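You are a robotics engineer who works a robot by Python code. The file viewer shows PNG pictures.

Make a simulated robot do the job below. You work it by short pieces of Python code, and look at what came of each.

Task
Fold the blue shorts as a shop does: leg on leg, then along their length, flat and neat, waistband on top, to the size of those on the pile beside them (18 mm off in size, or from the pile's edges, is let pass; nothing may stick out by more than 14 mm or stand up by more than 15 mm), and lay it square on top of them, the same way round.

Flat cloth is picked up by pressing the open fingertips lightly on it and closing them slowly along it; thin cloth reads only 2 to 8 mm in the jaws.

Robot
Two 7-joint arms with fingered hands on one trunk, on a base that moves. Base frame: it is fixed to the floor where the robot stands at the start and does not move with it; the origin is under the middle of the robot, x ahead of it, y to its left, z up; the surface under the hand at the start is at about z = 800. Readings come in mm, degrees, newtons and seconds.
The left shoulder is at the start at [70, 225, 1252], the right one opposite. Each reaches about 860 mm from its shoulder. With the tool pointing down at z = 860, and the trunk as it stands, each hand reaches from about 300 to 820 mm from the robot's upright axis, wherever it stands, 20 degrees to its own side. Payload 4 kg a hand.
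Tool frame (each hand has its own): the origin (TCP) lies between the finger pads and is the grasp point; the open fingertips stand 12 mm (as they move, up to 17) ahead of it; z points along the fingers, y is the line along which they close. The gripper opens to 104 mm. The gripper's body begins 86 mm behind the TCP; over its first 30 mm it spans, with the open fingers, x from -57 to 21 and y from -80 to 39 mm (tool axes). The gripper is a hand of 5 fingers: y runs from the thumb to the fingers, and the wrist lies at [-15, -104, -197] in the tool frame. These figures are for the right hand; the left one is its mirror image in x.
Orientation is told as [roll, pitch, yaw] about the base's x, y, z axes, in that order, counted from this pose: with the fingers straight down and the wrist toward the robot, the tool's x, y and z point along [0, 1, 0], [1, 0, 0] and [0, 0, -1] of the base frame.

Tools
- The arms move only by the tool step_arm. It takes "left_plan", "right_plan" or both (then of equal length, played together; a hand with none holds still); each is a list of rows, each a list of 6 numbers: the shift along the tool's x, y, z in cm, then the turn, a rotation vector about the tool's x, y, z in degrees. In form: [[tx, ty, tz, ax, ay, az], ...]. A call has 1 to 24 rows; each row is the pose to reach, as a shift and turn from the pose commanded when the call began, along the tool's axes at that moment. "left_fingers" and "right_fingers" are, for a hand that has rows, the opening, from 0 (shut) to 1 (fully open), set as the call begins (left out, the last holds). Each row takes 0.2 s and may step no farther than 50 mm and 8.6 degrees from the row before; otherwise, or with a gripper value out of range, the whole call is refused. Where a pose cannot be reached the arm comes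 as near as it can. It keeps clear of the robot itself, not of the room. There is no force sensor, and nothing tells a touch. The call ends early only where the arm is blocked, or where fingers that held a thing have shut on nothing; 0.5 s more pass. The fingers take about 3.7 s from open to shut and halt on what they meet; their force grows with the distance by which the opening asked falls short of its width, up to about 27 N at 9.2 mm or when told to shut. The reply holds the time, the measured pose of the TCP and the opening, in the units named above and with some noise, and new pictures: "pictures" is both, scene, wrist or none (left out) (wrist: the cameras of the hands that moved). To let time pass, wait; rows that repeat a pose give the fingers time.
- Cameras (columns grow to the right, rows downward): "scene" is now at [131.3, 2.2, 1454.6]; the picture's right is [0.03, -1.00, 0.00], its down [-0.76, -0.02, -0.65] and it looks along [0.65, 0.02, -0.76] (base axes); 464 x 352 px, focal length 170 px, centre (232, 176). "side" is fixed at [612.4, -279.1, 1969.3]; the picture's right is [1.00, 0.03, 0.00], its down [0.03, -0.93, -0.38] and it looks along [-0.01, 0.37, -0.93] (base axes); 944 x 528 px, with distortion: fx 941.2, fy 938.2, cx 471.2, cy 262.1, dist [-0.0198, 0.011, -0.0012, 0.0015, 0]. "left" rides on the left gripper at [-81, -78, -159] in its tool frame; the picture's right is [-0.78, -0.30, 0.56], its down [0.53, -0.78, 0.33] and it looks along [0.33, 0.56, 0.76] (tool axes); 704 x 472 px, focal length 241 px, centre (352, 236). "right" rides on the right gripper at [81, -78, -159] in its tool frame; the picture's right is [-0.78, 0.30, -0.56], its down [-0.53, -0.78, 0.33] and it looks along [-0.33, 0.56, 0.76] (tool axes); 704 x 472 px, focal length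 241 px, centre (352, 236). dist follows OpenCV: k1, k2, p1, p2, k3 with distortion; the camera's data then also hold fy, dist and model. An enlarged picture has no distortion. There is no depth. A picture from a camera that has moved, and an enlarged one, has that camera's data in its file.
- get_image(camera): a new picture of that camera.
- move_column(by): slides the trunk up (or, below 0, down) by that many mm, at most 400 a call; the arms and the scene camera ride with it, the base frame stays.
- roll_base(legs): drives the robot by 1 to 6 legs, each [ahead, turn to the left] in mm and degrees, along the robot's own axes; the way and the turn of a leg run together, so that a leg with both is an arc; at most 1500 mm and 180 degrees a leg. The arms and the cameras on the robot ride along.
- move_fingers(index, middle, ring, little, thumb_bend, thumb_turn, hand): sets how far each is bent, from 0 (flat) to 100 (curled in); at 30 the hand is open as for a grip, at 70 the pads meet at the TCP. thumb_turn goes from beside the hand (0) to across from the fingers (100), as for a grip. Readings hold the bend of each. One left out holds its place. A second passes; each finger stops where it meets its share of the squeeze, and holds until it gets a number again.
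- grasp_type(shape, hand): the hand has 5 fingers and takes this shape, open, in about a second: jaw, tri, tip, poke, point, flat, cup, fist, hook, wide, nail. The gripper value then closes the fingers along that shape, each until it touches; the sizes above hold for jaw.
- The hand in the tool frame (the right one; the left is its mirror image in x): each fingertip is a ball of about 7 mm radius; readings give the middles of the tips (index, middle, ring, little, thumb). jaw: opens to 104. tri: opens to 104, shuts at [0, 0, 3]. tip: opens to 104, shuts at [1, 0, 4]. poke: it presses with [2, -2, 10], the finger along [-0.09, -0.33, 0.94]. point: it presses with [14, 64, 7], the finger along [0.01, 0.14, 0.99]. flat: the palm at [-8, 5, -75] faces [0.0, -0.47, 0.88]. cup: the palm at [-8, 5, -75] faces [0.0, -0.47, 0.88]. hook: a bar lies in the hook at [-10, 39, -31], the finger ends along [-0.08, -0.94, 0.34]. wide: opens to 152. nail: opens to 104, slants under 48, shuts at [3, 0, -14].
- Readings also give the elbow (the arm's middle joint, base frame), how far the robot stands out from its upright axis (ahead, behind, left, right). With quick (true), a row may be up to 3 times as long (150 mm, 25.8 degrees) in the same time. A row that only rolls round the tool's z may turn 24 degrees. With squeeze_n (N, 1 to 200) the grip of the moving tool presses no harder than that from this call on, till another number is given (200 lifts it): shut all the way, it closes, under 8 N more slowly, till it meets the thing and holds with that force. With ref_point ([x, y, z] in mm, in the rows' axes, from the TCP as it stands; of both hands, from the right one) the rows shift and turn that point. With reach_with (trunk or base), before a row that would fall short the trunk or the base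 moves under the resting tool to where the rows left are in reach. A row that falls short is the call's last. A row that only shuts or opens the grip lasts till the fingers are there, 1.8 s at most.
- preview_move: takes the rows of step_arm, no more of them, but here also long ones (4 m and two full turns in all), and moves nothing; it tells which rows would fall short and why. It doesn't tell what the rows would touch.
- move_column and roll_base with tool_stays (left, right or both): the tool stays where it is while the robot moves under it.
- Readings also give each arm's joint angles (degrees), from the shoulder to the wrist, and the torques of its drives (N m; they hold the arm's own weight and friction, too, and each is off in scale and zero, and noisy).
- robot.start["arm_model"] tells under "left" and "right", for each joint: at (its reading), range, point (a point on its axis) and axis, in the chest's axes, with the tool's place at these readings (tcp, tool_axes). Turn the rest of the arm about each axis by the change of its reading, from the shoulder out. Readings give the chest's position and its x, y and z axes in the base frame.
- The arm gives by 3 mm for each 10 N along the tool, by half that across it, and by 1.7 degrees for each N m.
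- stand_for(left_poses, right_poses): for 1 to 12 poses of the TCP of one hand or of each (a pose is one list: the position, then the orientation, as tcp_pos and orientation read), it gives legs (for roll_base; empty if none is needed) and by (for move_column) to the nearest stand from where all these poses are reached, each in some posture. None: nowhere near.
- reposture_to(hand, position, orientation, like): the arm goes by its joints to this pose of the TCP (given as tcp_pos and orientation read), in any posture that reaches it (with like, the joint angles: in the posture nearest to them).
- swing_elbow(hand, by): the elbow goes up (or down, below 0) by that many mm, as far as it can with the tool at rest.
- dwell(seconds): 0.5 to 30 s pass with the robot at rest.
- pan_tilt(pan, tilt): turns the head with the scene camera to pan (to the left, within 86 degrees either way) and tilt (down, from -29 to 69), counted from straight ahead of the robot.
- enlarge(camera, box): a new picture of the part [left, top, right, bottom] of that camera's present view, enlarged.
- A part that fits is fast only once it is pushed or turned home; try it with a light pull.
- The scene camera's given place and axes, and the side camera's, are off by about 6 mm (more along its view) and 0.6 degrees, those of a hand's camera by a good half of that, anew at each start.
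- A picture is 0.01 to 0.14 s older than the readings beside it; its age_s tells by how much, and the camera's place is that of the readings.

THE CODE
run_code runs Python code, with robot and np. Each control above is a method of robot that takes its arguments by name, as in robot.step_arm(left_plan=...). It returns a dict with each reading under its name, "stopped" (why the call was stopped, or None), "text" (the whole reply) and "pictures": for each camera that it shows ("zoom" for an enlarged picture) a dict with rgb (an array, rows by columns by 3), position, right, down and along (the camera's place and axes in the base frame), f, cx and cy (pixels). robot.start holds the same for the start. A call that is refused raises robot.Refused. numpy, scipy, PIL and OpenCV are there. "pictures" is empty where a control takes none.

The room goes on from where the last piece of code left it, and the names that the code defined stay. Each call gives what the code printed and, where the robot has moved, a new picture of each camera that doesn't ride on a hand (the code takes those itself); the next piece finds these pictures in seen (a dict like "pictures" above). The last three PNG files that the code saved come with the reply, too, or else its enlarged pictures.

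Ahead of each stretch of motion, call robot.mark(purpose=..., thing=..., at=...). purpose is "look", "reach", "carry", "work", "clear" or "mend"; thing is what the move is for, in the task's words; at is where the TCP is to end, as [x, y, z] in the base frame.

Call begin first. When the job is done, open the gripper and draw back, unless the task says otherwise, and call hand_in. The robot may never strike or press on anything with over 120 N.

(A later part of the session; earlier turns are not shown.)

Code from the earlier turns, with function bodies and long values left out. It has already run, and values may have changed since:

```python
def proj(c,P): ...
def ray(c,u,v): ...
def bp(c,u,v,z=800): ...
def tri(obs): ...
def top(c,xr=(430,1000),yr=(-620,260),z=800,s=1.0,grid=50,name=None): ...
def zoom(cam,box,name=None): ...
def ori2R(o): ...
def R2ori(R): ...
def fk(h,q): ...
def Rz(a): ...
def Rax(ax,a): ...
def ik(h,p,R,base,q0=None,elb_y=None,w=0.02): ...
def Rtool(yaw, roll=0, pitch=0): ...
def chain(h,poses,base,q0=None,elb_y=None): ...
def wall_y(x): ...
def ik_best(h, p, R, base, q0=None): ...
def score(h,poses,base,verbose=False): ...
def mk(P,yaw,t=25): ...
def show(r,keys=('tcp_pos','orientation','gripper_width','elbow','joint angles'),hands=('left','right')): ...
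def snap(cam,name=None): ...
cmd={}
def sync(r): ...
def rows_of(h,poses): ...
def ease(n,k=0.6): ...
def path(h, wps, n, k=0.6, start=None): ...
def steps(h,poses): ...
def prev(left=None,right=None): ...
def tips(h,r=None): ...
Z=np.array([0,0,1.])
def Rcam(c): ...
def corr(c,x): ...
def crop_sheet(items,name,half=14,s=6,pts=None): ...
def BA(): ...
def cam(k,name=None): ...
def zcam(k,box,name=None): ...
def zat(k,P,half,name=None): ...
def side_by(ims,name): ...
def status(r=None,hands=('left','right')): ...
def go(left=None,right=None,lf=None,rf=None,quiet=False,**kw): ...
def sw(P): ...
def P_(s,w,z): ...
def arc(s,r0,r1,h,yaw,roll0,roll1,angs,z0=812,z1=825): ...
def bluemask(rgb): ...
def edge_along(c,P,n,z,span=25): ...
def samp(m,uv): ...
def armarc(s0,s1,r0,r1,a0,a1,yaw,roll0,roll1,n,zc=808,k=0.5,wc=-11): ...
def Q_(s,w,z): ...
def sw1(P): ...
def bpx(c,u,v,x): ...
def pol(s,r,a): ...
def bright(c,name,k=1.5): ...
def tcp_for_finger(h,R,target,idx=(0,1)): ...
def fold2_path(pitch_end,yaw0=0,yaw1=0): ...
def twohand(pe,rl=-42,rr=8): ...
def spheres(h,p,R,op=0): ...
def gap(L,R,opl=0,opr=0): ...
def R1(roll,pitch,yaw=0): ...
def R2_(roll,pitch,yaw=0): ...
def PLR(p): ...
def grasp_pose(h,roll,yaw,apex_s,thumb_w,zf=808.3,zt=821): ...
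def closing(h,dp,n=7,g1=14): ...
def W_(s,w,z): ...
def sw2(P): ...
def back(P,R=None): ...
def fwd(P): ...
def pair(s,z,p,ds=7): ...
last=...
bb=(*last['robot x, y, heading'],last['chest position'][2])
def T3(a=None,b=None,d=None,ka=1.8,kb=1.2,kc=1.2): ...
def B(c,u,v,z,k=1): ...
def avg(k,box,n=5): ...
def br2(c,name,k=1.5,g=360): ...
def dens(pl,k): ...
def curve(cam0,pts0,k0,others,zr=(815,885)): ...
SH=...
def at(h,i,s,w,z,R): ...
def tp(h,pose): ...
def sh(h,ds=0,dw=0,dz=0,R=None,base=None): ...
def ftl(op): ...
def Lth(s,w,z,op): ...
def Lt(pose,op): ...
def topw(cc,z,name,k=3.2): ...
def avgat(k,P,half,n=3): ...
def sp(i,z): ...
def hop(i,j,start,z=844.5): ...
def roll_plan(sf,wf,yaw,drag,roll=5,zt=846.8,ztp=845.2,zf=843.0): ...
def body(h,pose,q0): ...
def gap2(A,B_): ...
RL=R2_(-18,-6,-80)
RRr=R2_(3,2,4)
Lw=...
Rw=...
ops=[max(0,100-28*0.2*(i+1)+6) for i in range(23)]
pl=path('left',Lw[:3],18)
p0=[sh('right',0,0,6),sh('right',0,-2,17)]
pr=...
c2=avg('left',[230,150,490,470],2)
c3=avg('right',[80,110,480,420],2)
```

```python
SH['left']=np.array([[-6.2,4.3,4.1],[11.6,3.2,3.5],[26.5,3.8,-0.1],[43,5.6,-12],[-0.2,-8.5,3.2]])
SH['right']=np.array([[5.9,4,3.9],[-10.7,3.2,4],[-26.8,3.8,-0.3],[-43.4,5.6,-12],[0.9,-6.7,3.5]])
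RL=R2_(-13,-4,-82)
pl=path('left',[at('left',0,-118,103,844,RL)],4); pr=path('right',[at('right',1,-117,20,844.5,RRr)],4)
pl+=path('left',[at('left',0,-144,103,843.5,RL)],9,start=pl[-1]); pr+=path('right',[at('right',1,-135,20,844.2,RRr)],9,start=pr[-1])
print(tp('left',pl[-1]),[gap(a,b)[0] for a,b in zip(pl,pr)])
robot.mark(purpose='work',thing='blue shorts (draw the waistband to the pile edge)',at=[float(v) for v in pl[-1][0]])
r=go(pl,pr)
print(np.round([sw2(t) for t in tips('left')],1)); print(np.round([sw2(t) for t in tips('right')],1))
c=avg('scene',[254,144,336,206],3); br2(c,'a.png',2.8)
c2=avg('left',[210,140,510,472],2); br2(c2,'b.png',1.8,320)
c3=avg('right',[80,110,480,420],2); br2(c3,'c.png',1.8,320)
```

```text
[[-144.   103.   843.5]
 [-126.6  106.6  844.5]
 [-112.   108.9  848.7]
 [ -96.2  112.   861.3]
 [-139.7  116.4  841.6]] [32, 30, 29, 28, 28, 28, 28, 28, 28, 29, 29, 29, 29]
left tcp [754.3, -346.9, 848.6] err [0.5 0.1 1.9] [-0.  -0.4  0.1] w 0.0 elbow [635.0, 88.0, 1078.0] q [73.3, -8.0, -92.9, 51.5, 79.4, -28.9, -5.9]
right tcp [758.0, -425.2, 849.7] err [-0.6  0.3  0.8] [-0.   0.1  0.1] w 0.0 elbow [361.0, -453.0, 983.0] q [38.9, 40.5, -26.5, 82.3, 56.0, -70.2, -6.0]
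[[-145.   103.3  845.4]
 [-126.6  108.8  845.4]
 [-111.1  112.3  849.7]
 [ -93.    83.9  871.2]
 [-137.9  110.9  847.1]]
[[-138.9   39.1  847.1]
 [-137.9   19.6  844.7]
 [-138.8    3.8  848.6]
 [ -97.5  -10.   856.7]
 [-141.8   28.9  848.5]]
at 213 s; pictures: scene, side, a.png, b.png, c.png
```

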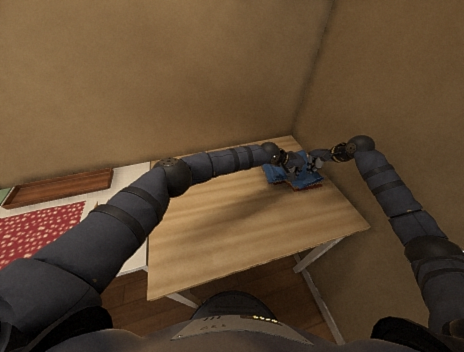

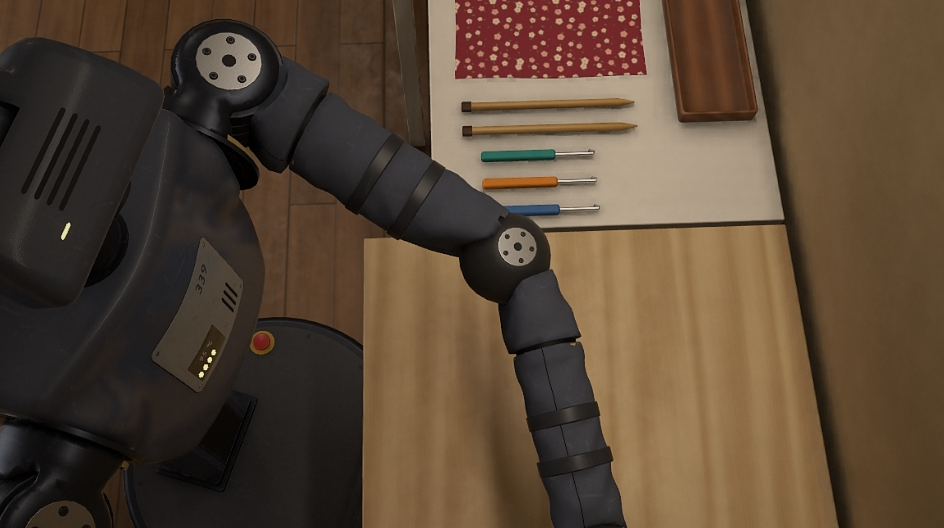

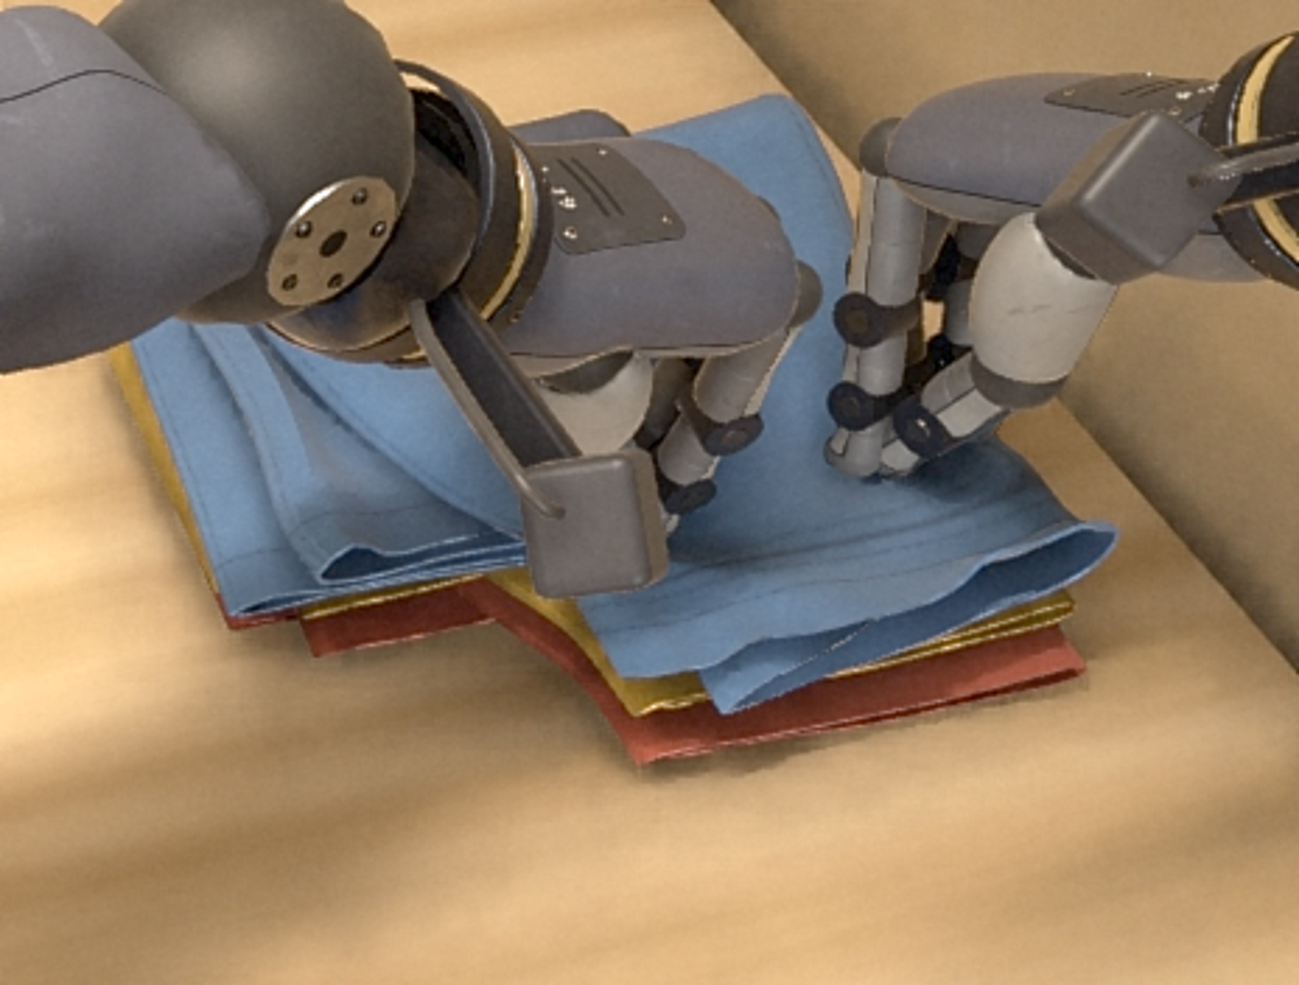

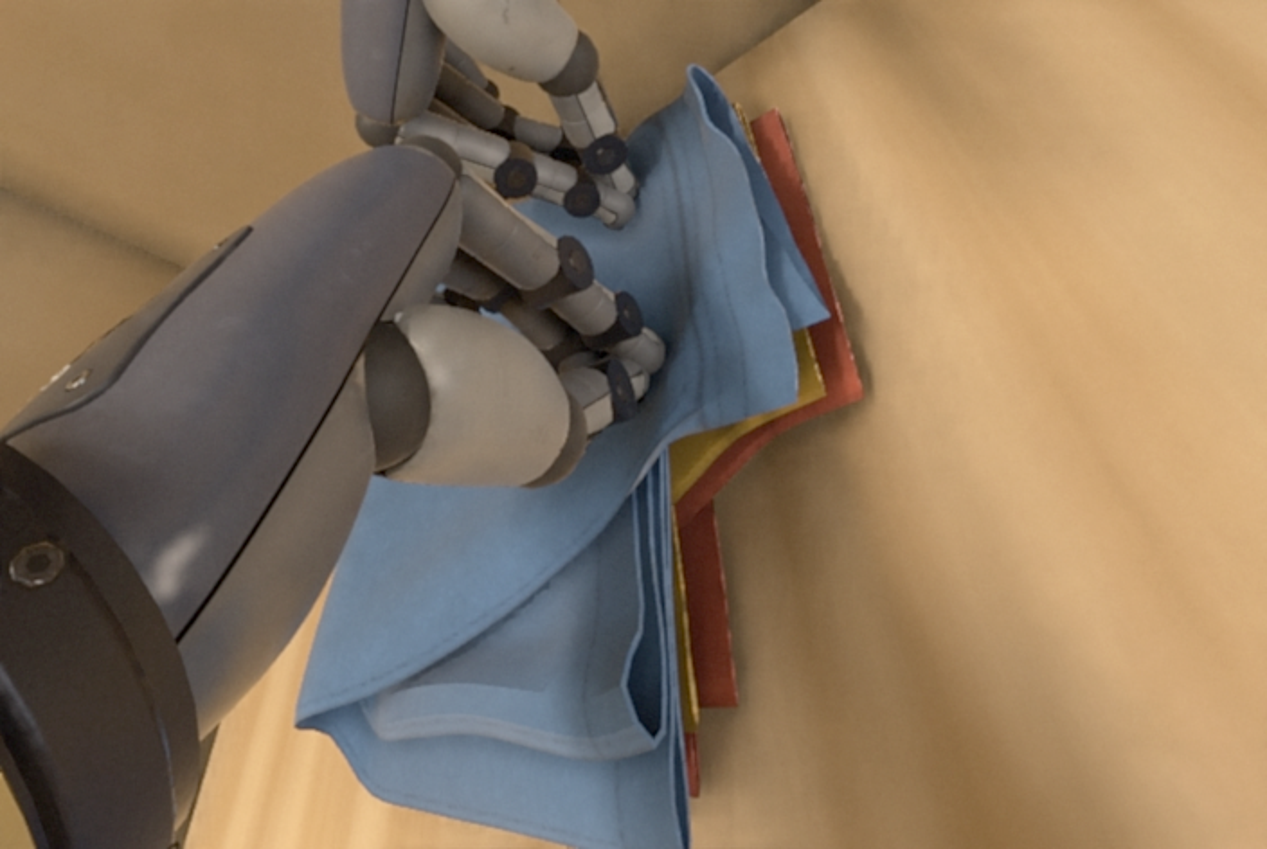

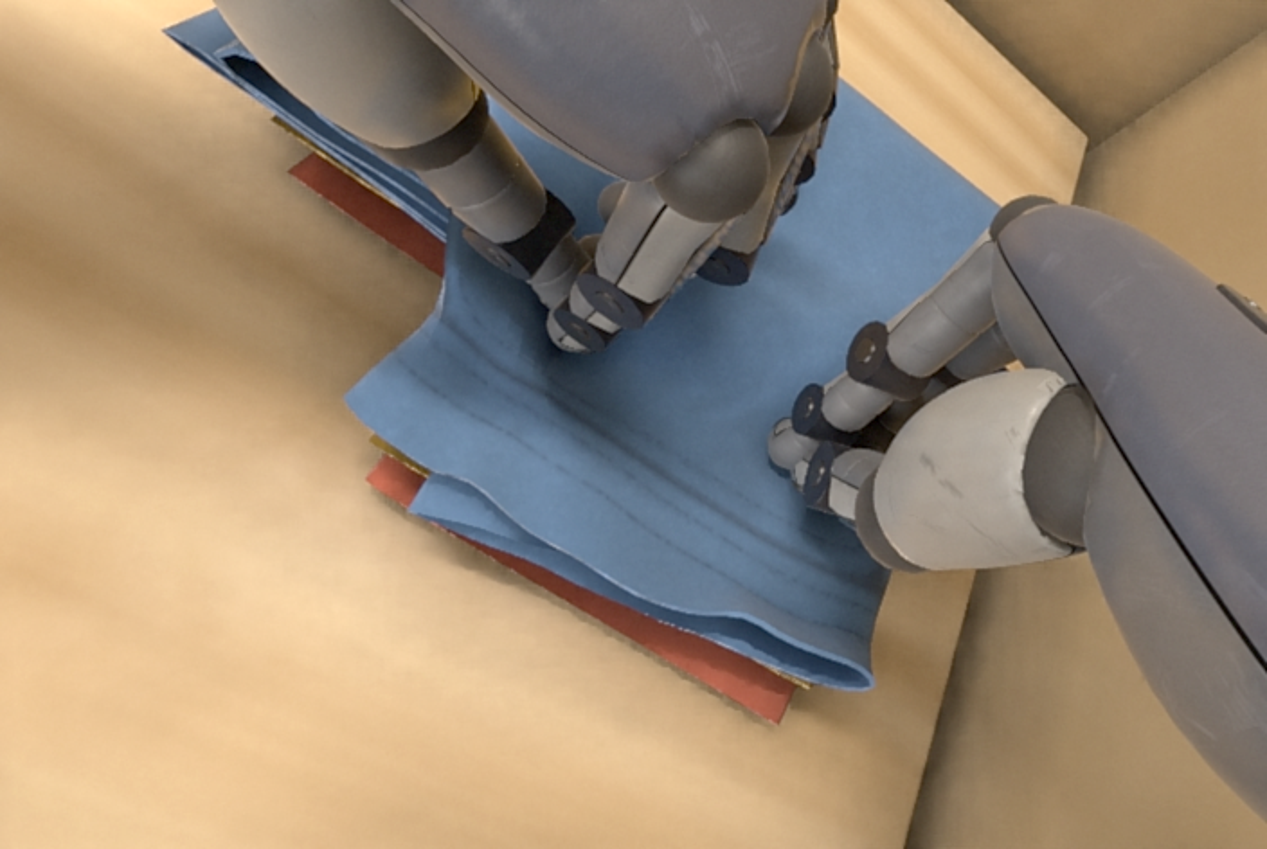

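```python
K=dict(ka=2.8,kb=1.8,kc=1.8)
for nm,args in dict(A_l=((620,675),(796,402),(345,399)),D_l=((722,713),(829,319),(409,511)),wrap=((1115,532),(694,66),(873,683)),notch=((750,646),(767,275),(462,479)),bend=((978,565),(702,120),(740,616)),hemBot=((230,612),None,(163,31)),hemTop=((320,579),(655,748),None),peak=((351,545),(623,682),None),red=((642,762),(862,399),(366,480))).items():
    t=T3(*args,**K); print(nm,np.round(t[1],1).tolist(), sw2(t[0]))
print('farL',[B(c2,297,725,z,1.8).tolist() for z in (850,855,860,865,870)])
for u,v in ((330,590),(372,480)): print((u,v),[B(c2,u,v,z,1.8).tolist() for z in (850,860,870)])
for u,v in ((842,80),(920,143),(995,203)): print((u,v),[B(c3,u,v,z,1.8).tolist() for z in (850,860,870)])
for u,v in ((640,135),(775,95),(800,108)): print((u,v),[B(c,u,v,z,2.8).tolist() for z in (850,860,870)])
print(sw2(c2['position']),sw2(c3['position']),sw2(c['position']))
```

```text
A_l [[-0.8, -0.6], [0.1, -0.3], [-0.2, 1.2]] [-185.1  132.3  836.6]
D_l [[-1.5, -0.8], [0.6, -0.8], [0.3, 1.5]] [-197.6  107.9  827.5]
wrap [[-0.1, -1.7], [0.8, 0.9], [-0.2, 1.9]] [-183.9  -11.   845.7]
notch [[-0.6, -2.8], [1.2, 2.3], [-0.9, 5.0]] [-190.6  101.6  846.9]
bend [[0.9, -3.7], [3.5, 1.4], [-0.8, 0.6]] [-186.6   34.2  852.7]
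hemBot [[-0.4, -0.9], [-0.7, 1.5]] [-134.7  216.6  831.7]
hemTop [[-0.2, -1.2], [2.4, 0.1]] [-143.1  198.1  849.2]
peak [[-0.0, -0.8], [1.3, 0.2]] [-136.6  186.5  851.1]
red [[-1.9, -0.7], [0.9, -1.8], [0.4, 0.5]] [-193.6  122.5  806.2]
farL [[2.5, 183.0, 850.0], [-6.9, 183.8, 855.0], [-16.3, 184.7, 860.0], [-25.7, 185.5, 865.0], [-35.2, 186.3, 870.0]]
(330, 590) [[1.3, 143.8, 850.0], [-17.4, 148.5, 860.0], [-36.2, 153.3, 870.0]]
(372, 480) [[-11.7, 107.0, 850.0], [-29.5, 114.6, 860.0], [-47.2, 122.2, 870.0]]
(842, 80) [[-9.1, 83.6, 850.0], [-22.1, 84.2, 860.0], [-35.1, 84.9, 870.0]]
(920, 143) [[-6.9, 46.2, 850.0], [-20.1, 49.2, 860.0], [-33.2, 52.2, 870.0]]
(995, 203) [[-4.4, 7.0, 850.0], [-17.7, 12.5, 860.0], [-31.0, 17.9, 870.0]]
(640, 135) [[-14.3, 33.4, 850.0], [-23.8, 41.8, 860.0], [-33.2, 50.2, 870.0]]
(775, 95) [[-9.5, -14.9, 850.0], [-19.0, -5.6, 860.0], [-28.6, 3.7, 870.0]]
(800, 108) [[-16.9, -18.9, 850.0], [-26.3, -9.5, 860.0], [-35.7, -0.1, 870.0]]
[-239.3  204.4  978.4] [-215.1   93.6 1008.6] [-520.1  481.5 1384.2]
at 213 s; pictures: none, as the robot has not moved
```

```python
spots=[(-23,14,R2_(1,6,3)),(-21,64,R2_(5,13,0)),(-19,114,R2_(5,17,0)),(-16,162,R2_(2,17,0))]
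def sp(i,z): s,w,R=spots[i]; return at('right',1,s,w,z,R)
def hop(i,j,start,z=843.5):
    mid=((sp(i,884)[0]+sp(j,884)[0])/2+Z*1,spots[j][2])
    p=path('right',[sp(i,872),mid,sp(j,876),sp(j,z)],9,start=start); return p+[p[-1]]*2
P1=path('right',[sh('right',0,0,24),at('right',1,-60,15,888,R2_(2,4,3)),sp(0,878),sp(0,843.5)],11); P1+=[P1[-1]]*2
P1+=hop(0,1,P1[-1])
P2=hop(1,2,P1[-1]); P2+=hop(2,3,P2[-1],z=843)
Lb=list(body('left',cmd['left'],np.array(last['left_joint angles'])))
ex=np.array([[43,43,-12],[44,48,-35],[44,42,-55.]])@cmd['left'][1].T+cmd['left'][0]
Lb[0]=np.vstack([Lb[0],ex]); Lb[1]=np.r_[Lb[1],9,11,12]
q=np.array(last['right_joint angles']); out=[]
for p_ in P1+P2:
    Rb=body('right',p_,q); q=Rb[2]; out.append((gap2(Lb,Rb)[0],round(Rb[3]),int(q[3])))
print(out); print(len(P1),len(P2)); prev(None,P1)
for i in range(4): print(tp('right',sp(i,843.5)).tolist())
```

```text
[(18, 0, 81), (21, 0, 82), (19, 0, 82), (18, 0, 78), (25, 0, 70), (33, 0, 62), (40, 0, 52), (43, 0, 43), (39, 0, 42), (32, 0, 41), (27, 0, 40), (27, 0, 40), (27, 0, 40), (32, 0, 41), (38, 0, 42), (42, 0, 40), (41, 0, 37), (38, 0, 34), (23, 0, 39), (17, 0, 38), (10, 0, 37), (6, 0, 36), (6, 0, 36), (6, 0, 36), (9, 0, 37), (15, 0, 38), (20, 0, 38), (23, 0, 37), (24, 0, 38), (19, 0, 40), (18, 0, 39), (17, 0, 38), (16, 0, 37), (16, 0, 37), (16, 0, 37), (17, 0, 38), (18, 0, 39), (18, 0, 40), (22, 0, 44), (27, 0, 46), (28, 0, 47), (29, 0, 46), (21, 0, 45), (15, 0, 44), (15, 0, 44), (15, 0, 44)]
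24 22
R steps (np.float64(26.0), np.float64(3.5))
every row is in reach
right fingertips at the last pose, as now bent (base frame): [[871.0, -366.0, 846.0], [872.0, -385.0, 844.0], [871.0, -401.0, 847.0], [913.0, -416.0, 847.0], [869.0, -376.0, 848.0]]
[[-23.0, 30.6, 843.9], [-23.0, 14.0, 843.5], [-21.1, -2.1, 847.3], [-17.3, -18.8, 858.4], [-33.4, 25.1, 845.3]]
[[-19.9, 80.5, 844.8], [-21.0, 64.0, 843.5], [-19.8, 47.6, 846.2], [-15.7, 30.0, 855.7], [-30.3, 75.5, 847.2]]
[[-17.8, 130.5, 844.7], [-19.0, 114.0, 843.5], [-17.6, 97.6, 846.1], [-12.9, 80.0, 855.3], [-28.0, 125.5, 847.8]]
[[-15.0, 178.6, 843.9], [-16.0, 162.0, 843.5], [-14.3, 145.8, 846.9], [-9.4, 128.8, 857.0], [-25.2, 173.6, 847.3]]
at 213 s; pictures: scene, side
```

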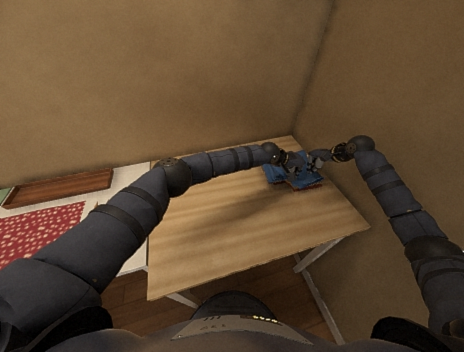

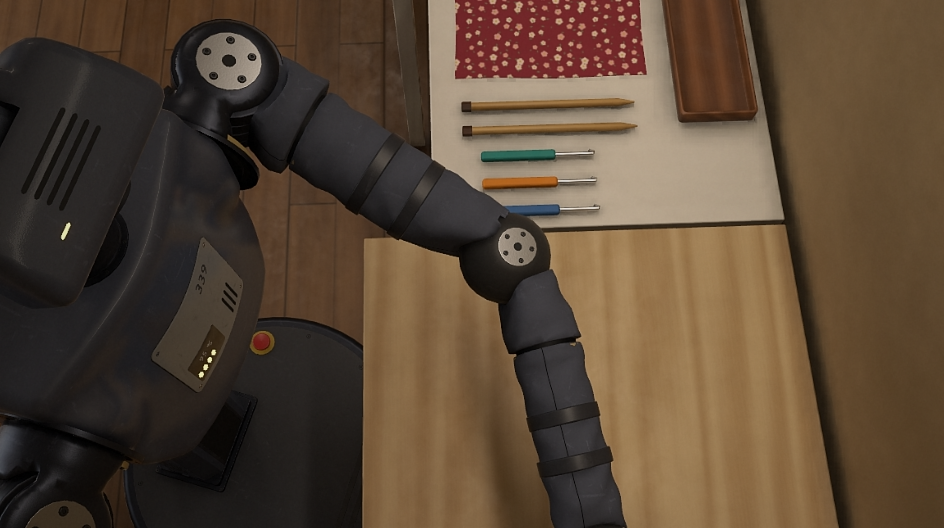

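```python
spots[1]=(-21,64,R2_(4,16.5,0)); spots[2]=(-19,114,R2_(5,18,0)); spots[3]=(-16,162,R2_(2,18,0))
P1=path('right',[sh('right',0,-2,24),at('right',1,-60,13,888,R2_(2,4,3)),sp(0,878),sp(0,843.5)],11); P1+=[P1[-1]]*2
P1+=hop(0,1,P1[-1])
q=np.array(last['right_joint angles']); out=[]
for p_ in P1:
    Rb=body('right',p_,q); q=Rb[2]; out.append((gap2(Lb,Rb)[0],int(q[3])))
print(out)
assert min(o[0] for o in out)>=10
robot.mark(purpose='work',thing='blue shorts (press the fold)',at=[float(v) for v in P1[-1][0]])
r=go(None,P1)
print(np.round([sw2(t) for t in tips('left')],1)); print(np.round([sw2(t) for t in tips('right')],1))
c=avg('scene',[254,144,336,206],3); br2(c,'a.png',2.8)
c2=avg('left',[210,140,510,472],2); br2(c2,'b.png',1.8,320)
c3=cam('right'); br2(c3,'c.png',1.8,320)
```

```text
[(19, 81), (22, 82), (21, 81), (20, 77), (27, 70), (35, 62), (41, 52), (43, 43), (39, 42), (32, 41), (27, 40), (27, 40), (27, 40), (32, 41), (39, 42), (43, 39), (43, 33), (40, 27), (30, 29), (21, 31), (15, 29), (11, 27), (11, 27), (11, 27)]
right tcp [871.4, -372.6, 852.2] err [-0.3  1.6  3.2] [ 0.1 -0.3  0.3] w 0.0 elbow [523.0, -348.0, 1067.0] q [68.3, 13.6, -36.3, 31.4, 46.3, -73.6, -11.3]
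[[-145.7  103.4  845.6]
 [-128.1  108.7  845.9]
 [-111.7  112.5  849.9]
 [ -94.9   97.2  866.7]
 [-138.6  111.1  847.3]]
[[-23.7  81.3 849.4]
 [-23.5  65.  847. ]
 [-24.4  49.2 851. ]
 [ 17.3  34.1 848.9]
 [-25.   73.1 851.5]]
at 219 s; pictures: scene, side, a.png, b.png, c.png
```

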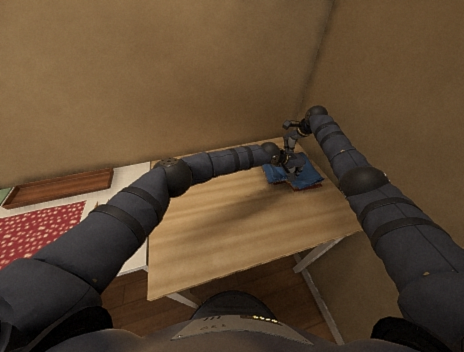

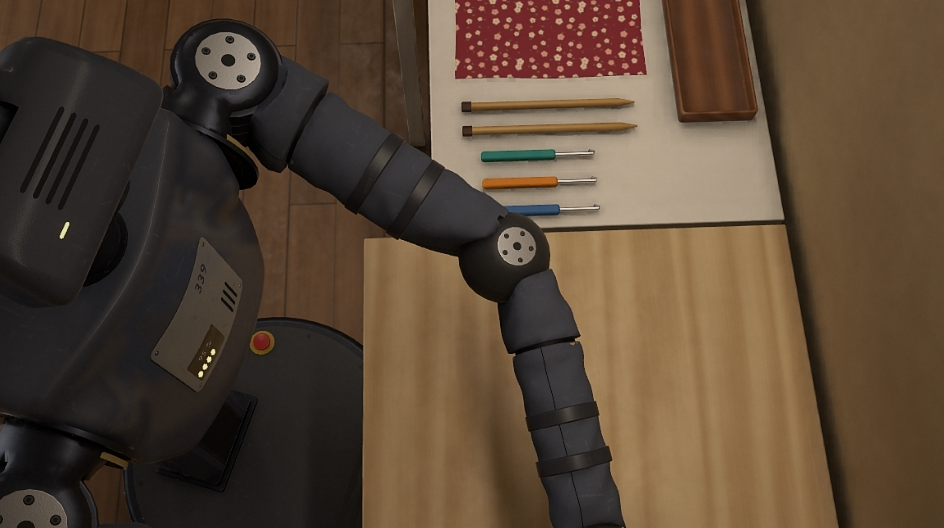

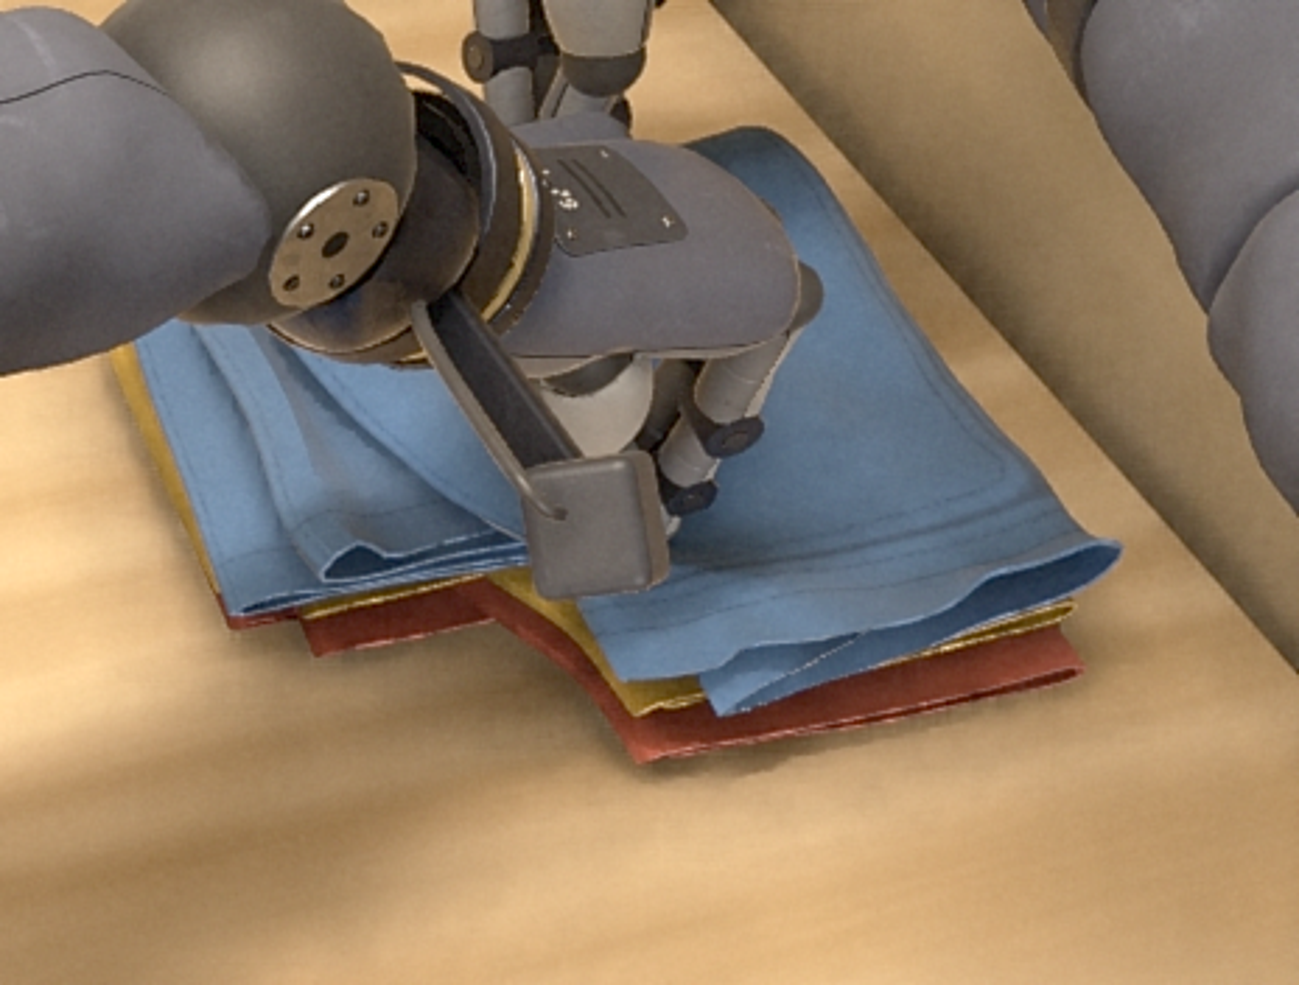

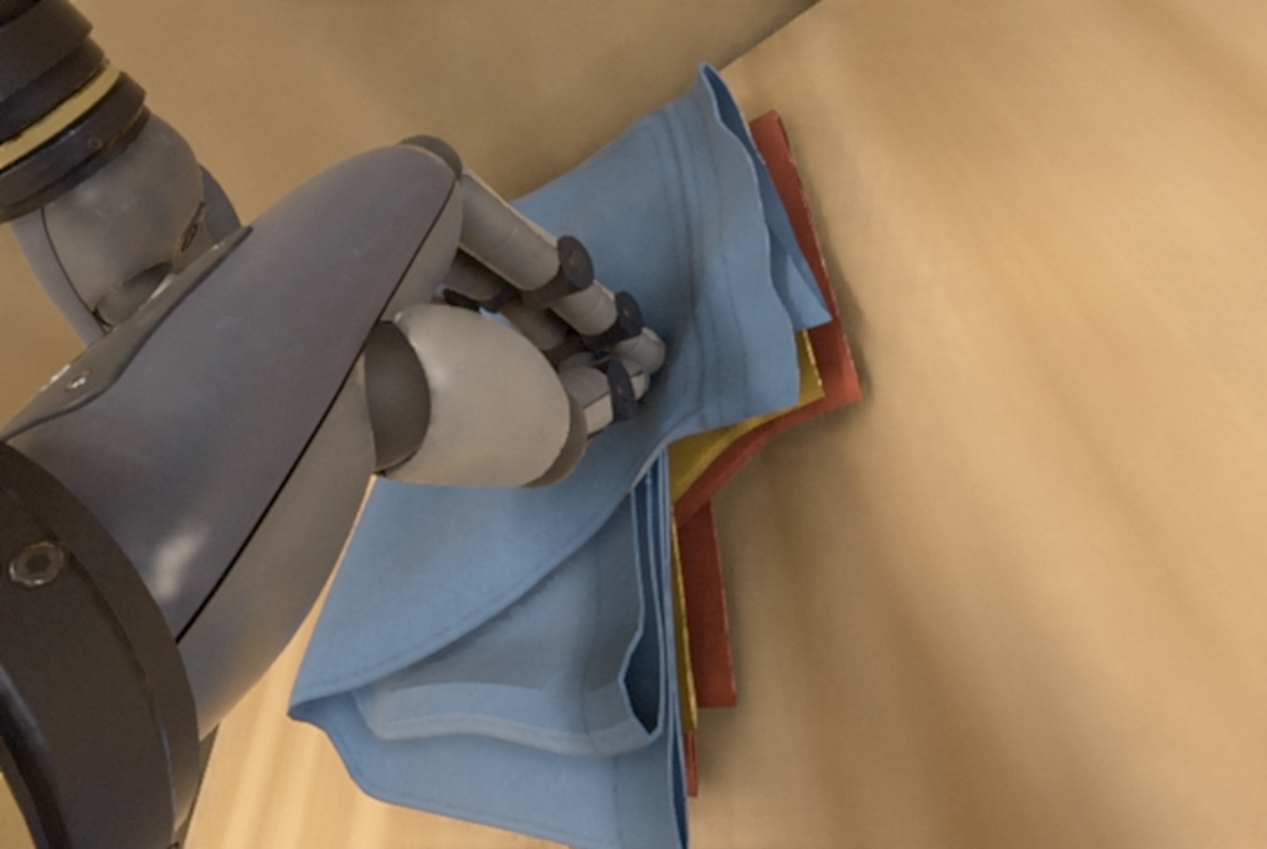

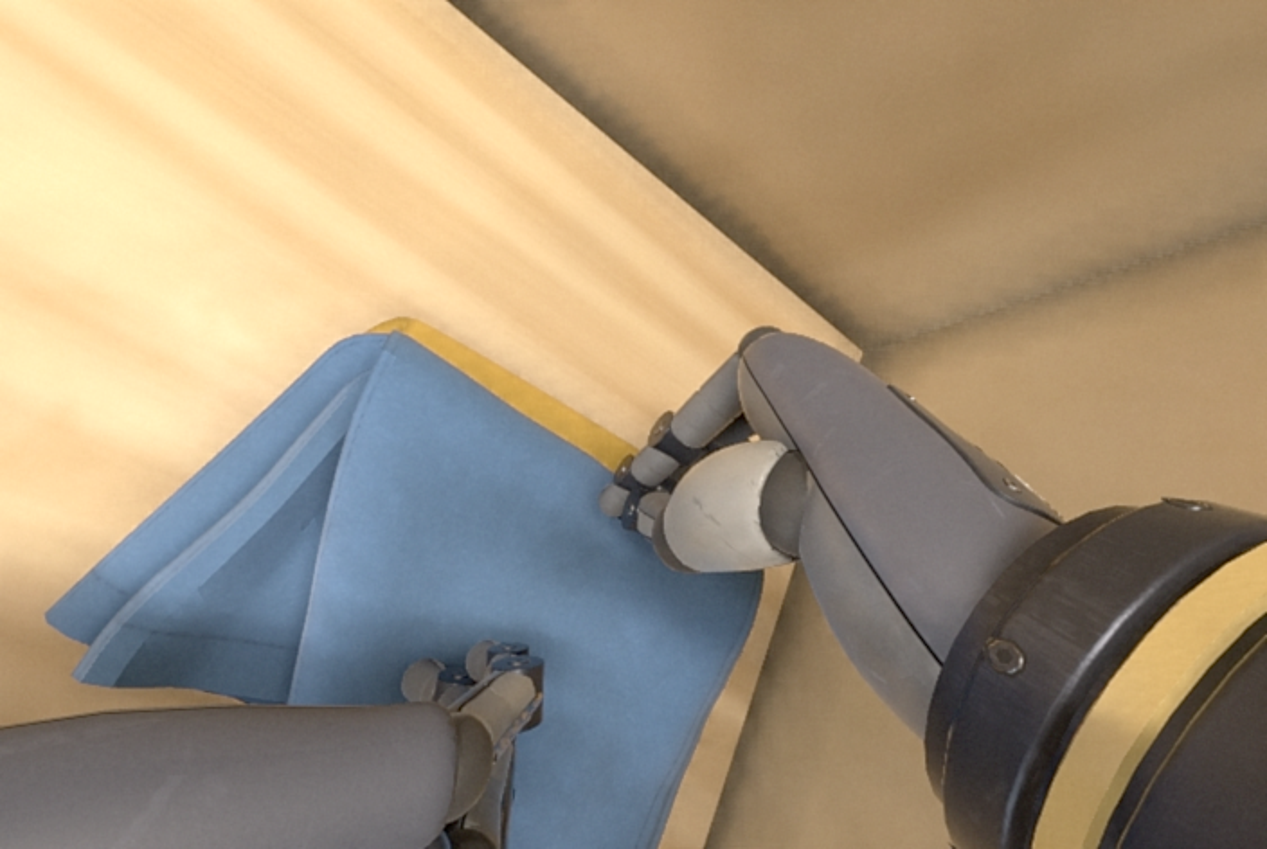

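```python
print(sw2(c3['position']))
for u,v in ((397,332),(450,362),(520,412),(600,463)): print('blue',[B(c3,u,v,z,1.8).tolist() for z in (840,850,858)])
for u,v in ((405,317),(470,352),(550,398),(630,446)): print('yel',[B(c3,u,v,z,1.8).tolist() for z in (820,826)])
t=tri([(c3,393/1.8,332/1.8),(c2,289/1.8,714/1.8)]); print('farL',t[1],sw2(t[0]))
```

```text
[ -52.6  141.5 1024.9]
blue [[-8.7, 187.2, 840.0], [-11.1, 184.8, 850.0], [-13.0, 182.8, 858.0]]
blue [[-8.2, 165.4, 840.0], [-10.6, 164.1, 850.0], [-12.5, 163.1, 858.0]]
blue [[-11.3, 131.7, 840.0], [-13.5, 132.2, 850.0], [-15.3, 132.6, 858.0]]
blue [[-12.8, 90.2, 840.0], [-14.9, 93.0, 850.0], [-16.7, 95.2, 858.0]]
yel [[3.6, 193.3, 820.0], [2.0, 191.8, 826.0]]
yel [[5.5, 163.5, 820.0], [3.8, 162.8, 826.0]]
yel [[6.7, 121.9, 820.0], [4.9, 122.5, 826.0]]
yel [[7.2, 74.6, 820.0], [5.4, 76.5, 826.0]]
farL [array([0.4, 0.4]), array([-0.4,  0.7])] [-14.9 182.3 862.6]
at 219 s; pictures: none, as the robot has not moved
```

```python
spots[2]=(-13.5,114,R2_(5,17,0)); spots[3]=(-10.5,162,R2_(2,17,0))
P2=hop(1,2,cmd['right']); P2+=hop(2,3,P2[-1],z=842.5)
q=np.array(last['right_joint angles']); out=[]
for p_ in P2:
    Rb=body('right',p_,q); q=Rb[2]; out.append((gap2(Lb,Rb)[0],int(q[3])))
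print(out)
assert min(o[0] for o in out)>=10
robot.mark(purpose='work',thing='blue shorts (press the fold)',at=[float(v) for v in P2[-1][0]])
r=go(None,P2)
print(np.round([sw2(t) for t in tips('right')],1))
c=avg('scene',[254,144,336,206],3); br2(c,'a.png',2.8)
c2=avg('left',[210,140,510,472],2); br2(c2,'b.png',1.8,320)
c3=cam('right'); br2(c3,'c.png',1.8,320)
```

```text
[(14, 28), (19, 30), (23, 31), (26, 33), (27, 35), (24, 37), (23, 36), (22, 34), (22, 33), (22, 33), (22, 33), (22, 34), (23, 35), (24, 37), (27, 41), (32, 43), (34, 44), (29, 43), (21, 42), (15, 41), (15, 41), (15, 41)]
right tcp [875.5, -274.7, 850.0] err [-0.4  0.9  2.4] [ 0.1 -0.2  0.3] w 0.0 elbow [526.0, -320.0, 1044.0] q [64.4, 9.0, -41.8, 43.8, 42.0, -77.1, 3.2]
[[-17.4 181.2 849.5]
 [-11.9 161.7 844.2]
 [-13.  147.5 849. ]
 [ 29.2 130.4 847.5]
 [-11.8 171.2 849.6]]
at 226 s; pictures: scene, side, a.png, b.png, c.png
```

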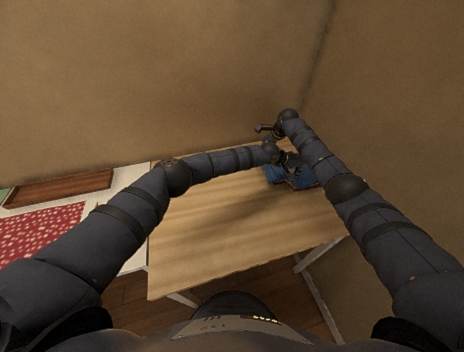

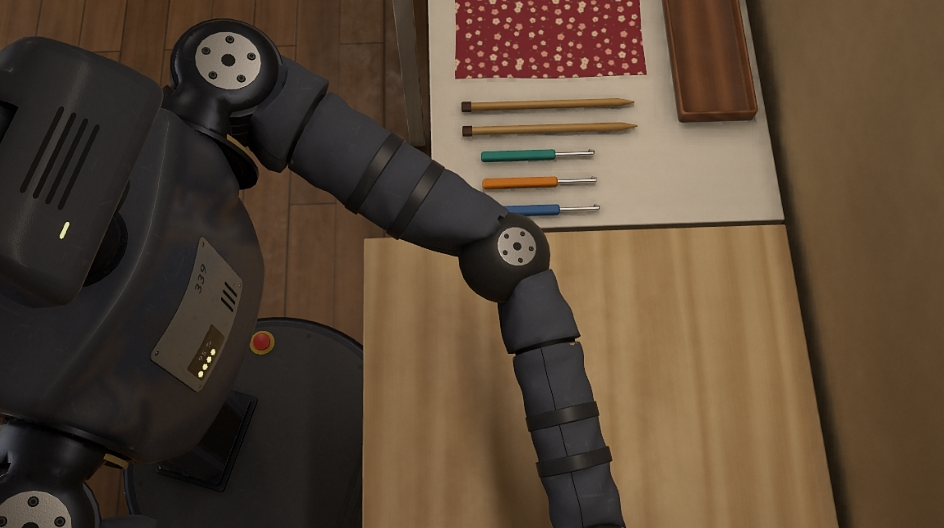

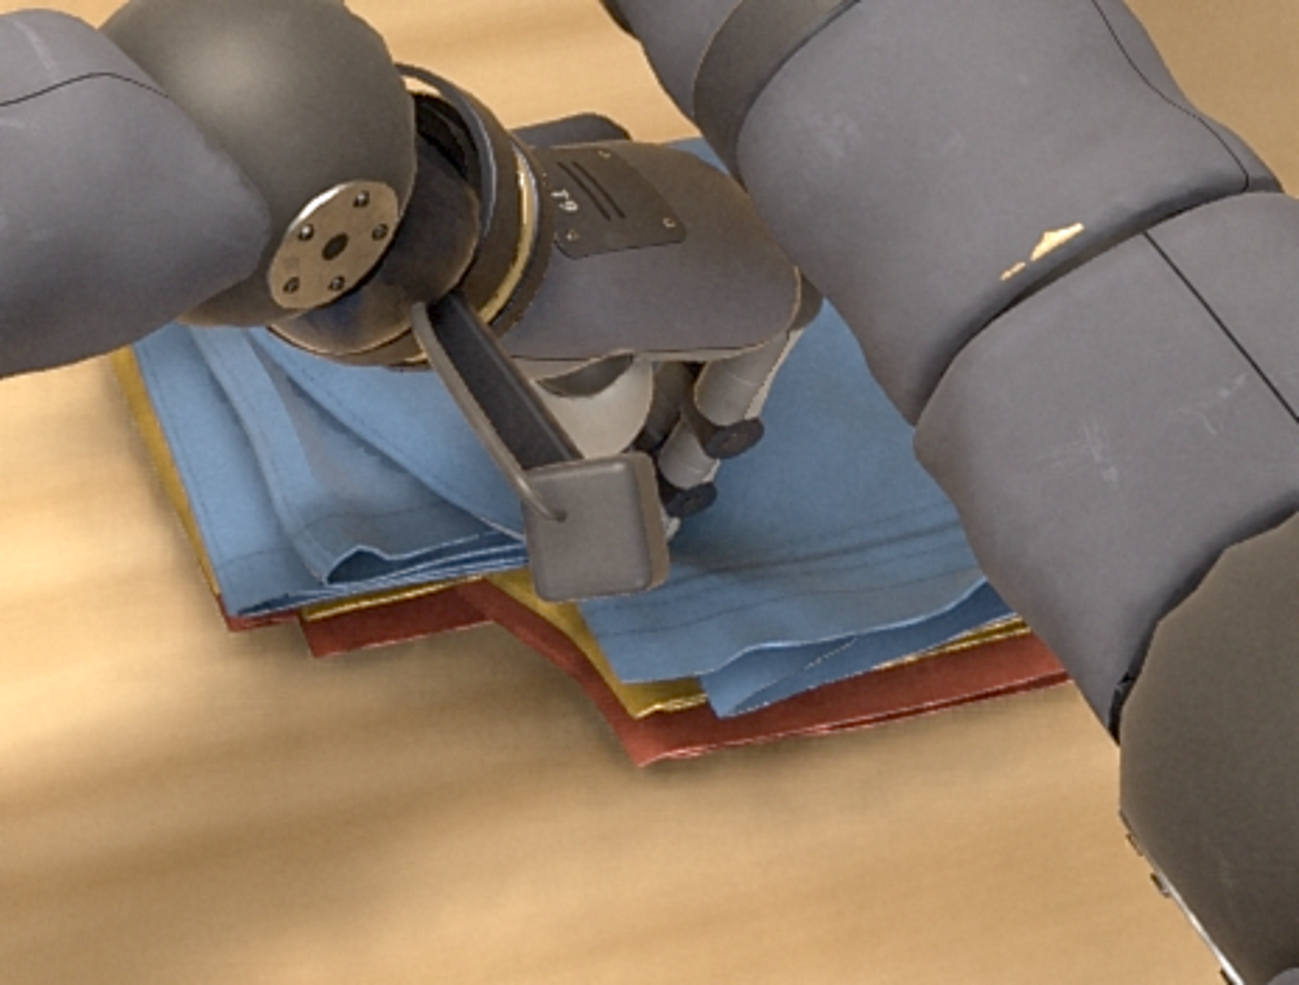

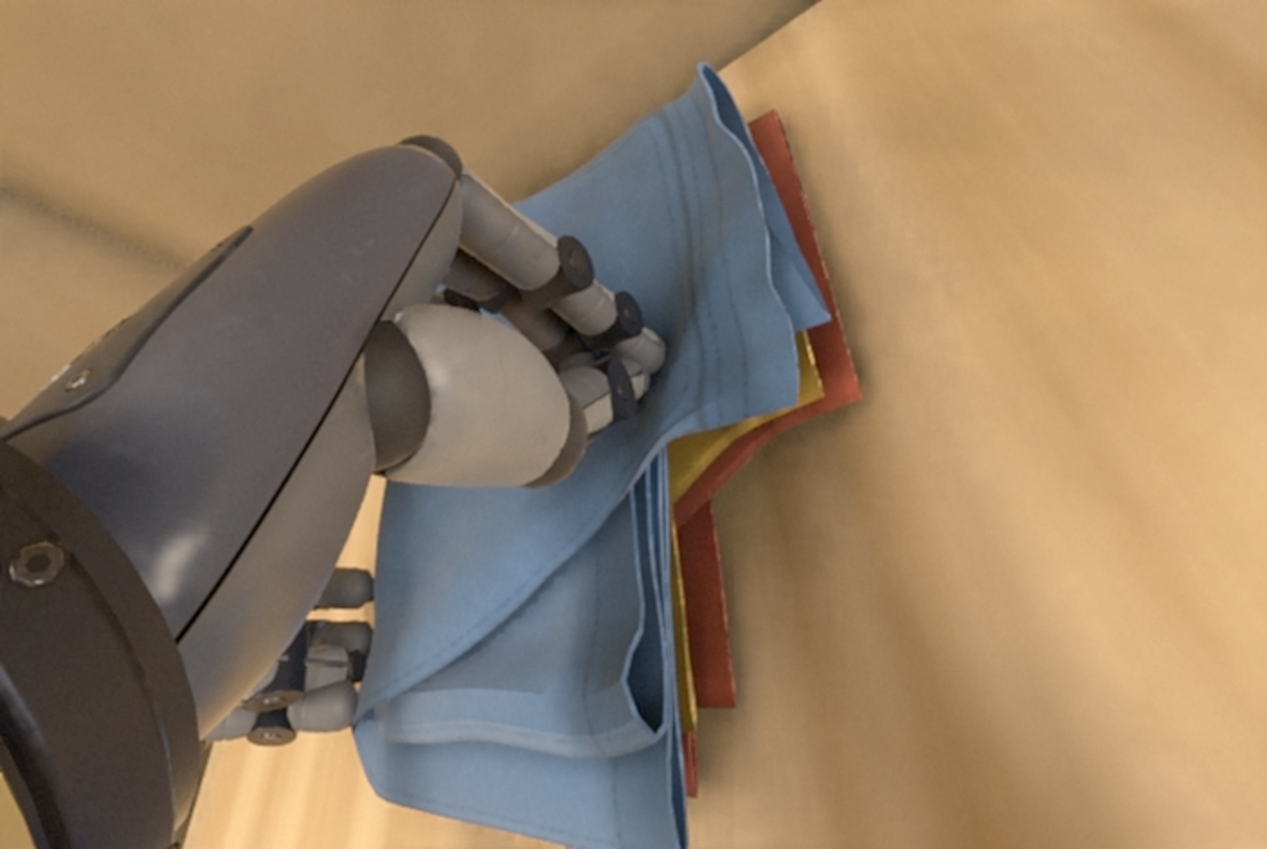

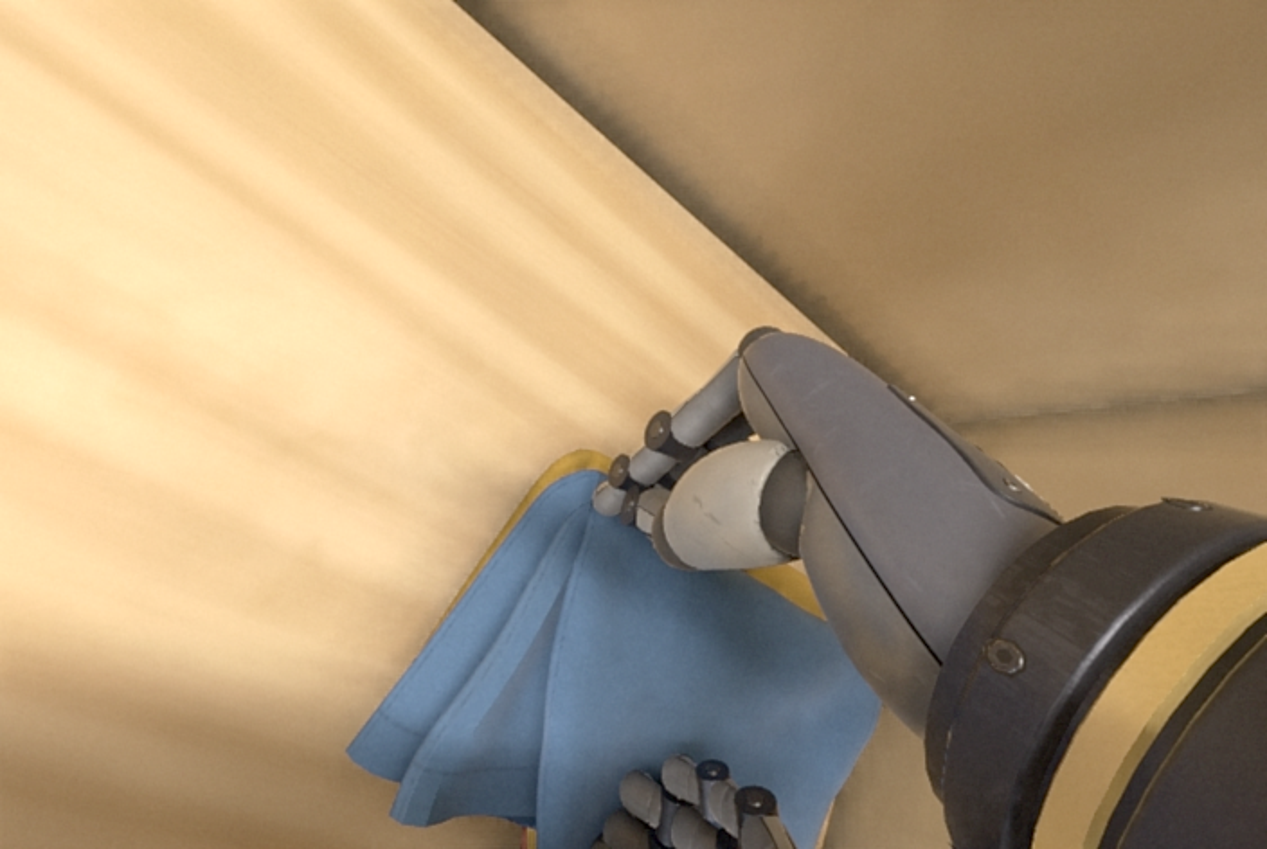

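```python
pr=path('right',[sh('right',2,0,28),(W_(-25,105,935),R2_(4,13,0))],10)
pl=path('left',[sh('left',-3,6,18),(W_(-150,200,900),R2_(-13,-4,-72)),(W_(-130,300,935),R2_(-8,-4,-58))],10)
qa=np.array(last['left_joint angles']); qb=np.array(last['right_joint angles']); out=[]
for a,b in zip(pl,pr):
    A=body('left',a,qa); Bq=body('right',b,qb); qa,qb=A[2],Bq[2]; out.append(gap2(A,Bq)[0])
print(out); assert min(out)>=12
robot.mark(purpose='clear',thing='blue shorts',at=[float(v) for v in pl[-1][0]])
r=go(pl,pr)
c=avg('scene',[254,144,336,206],3); br2(c,'a.png',2.8)
c2=avgat('left',W_(-100,100,840),150,2); br2(c2,'b.png',1.8,320)
c3=avgat('right',W_(-90,100,840),190,2); br2(c3,'c.png',1.8,320)
```

```text
[13, 15, 21, 29, 35, 56, 82, 98, 109, 119]
left tcp [750.2, -155.6, 934.9] err [-0.2  0.2 -0.1] [0.2 0.1 0.1] w 0.0 elbow [672.0, 274.0, 1110.0] q [78.0, 25.3, -85.7, 102.7, 49.0, -55.5, 45.8]
right tcp [867.0, -343.8, 935.0] err [-0.5 -0.  -0. ] [-0.   0.3  0.2] w 0.0 elbow [513.0, -368.0, 1068.0] q [68.1, 17.5, -36.1, 51.1, 46.4, -84.4, -0.6]
at 228 s; pictures: scene, side, a.png, b.png, c.png
```

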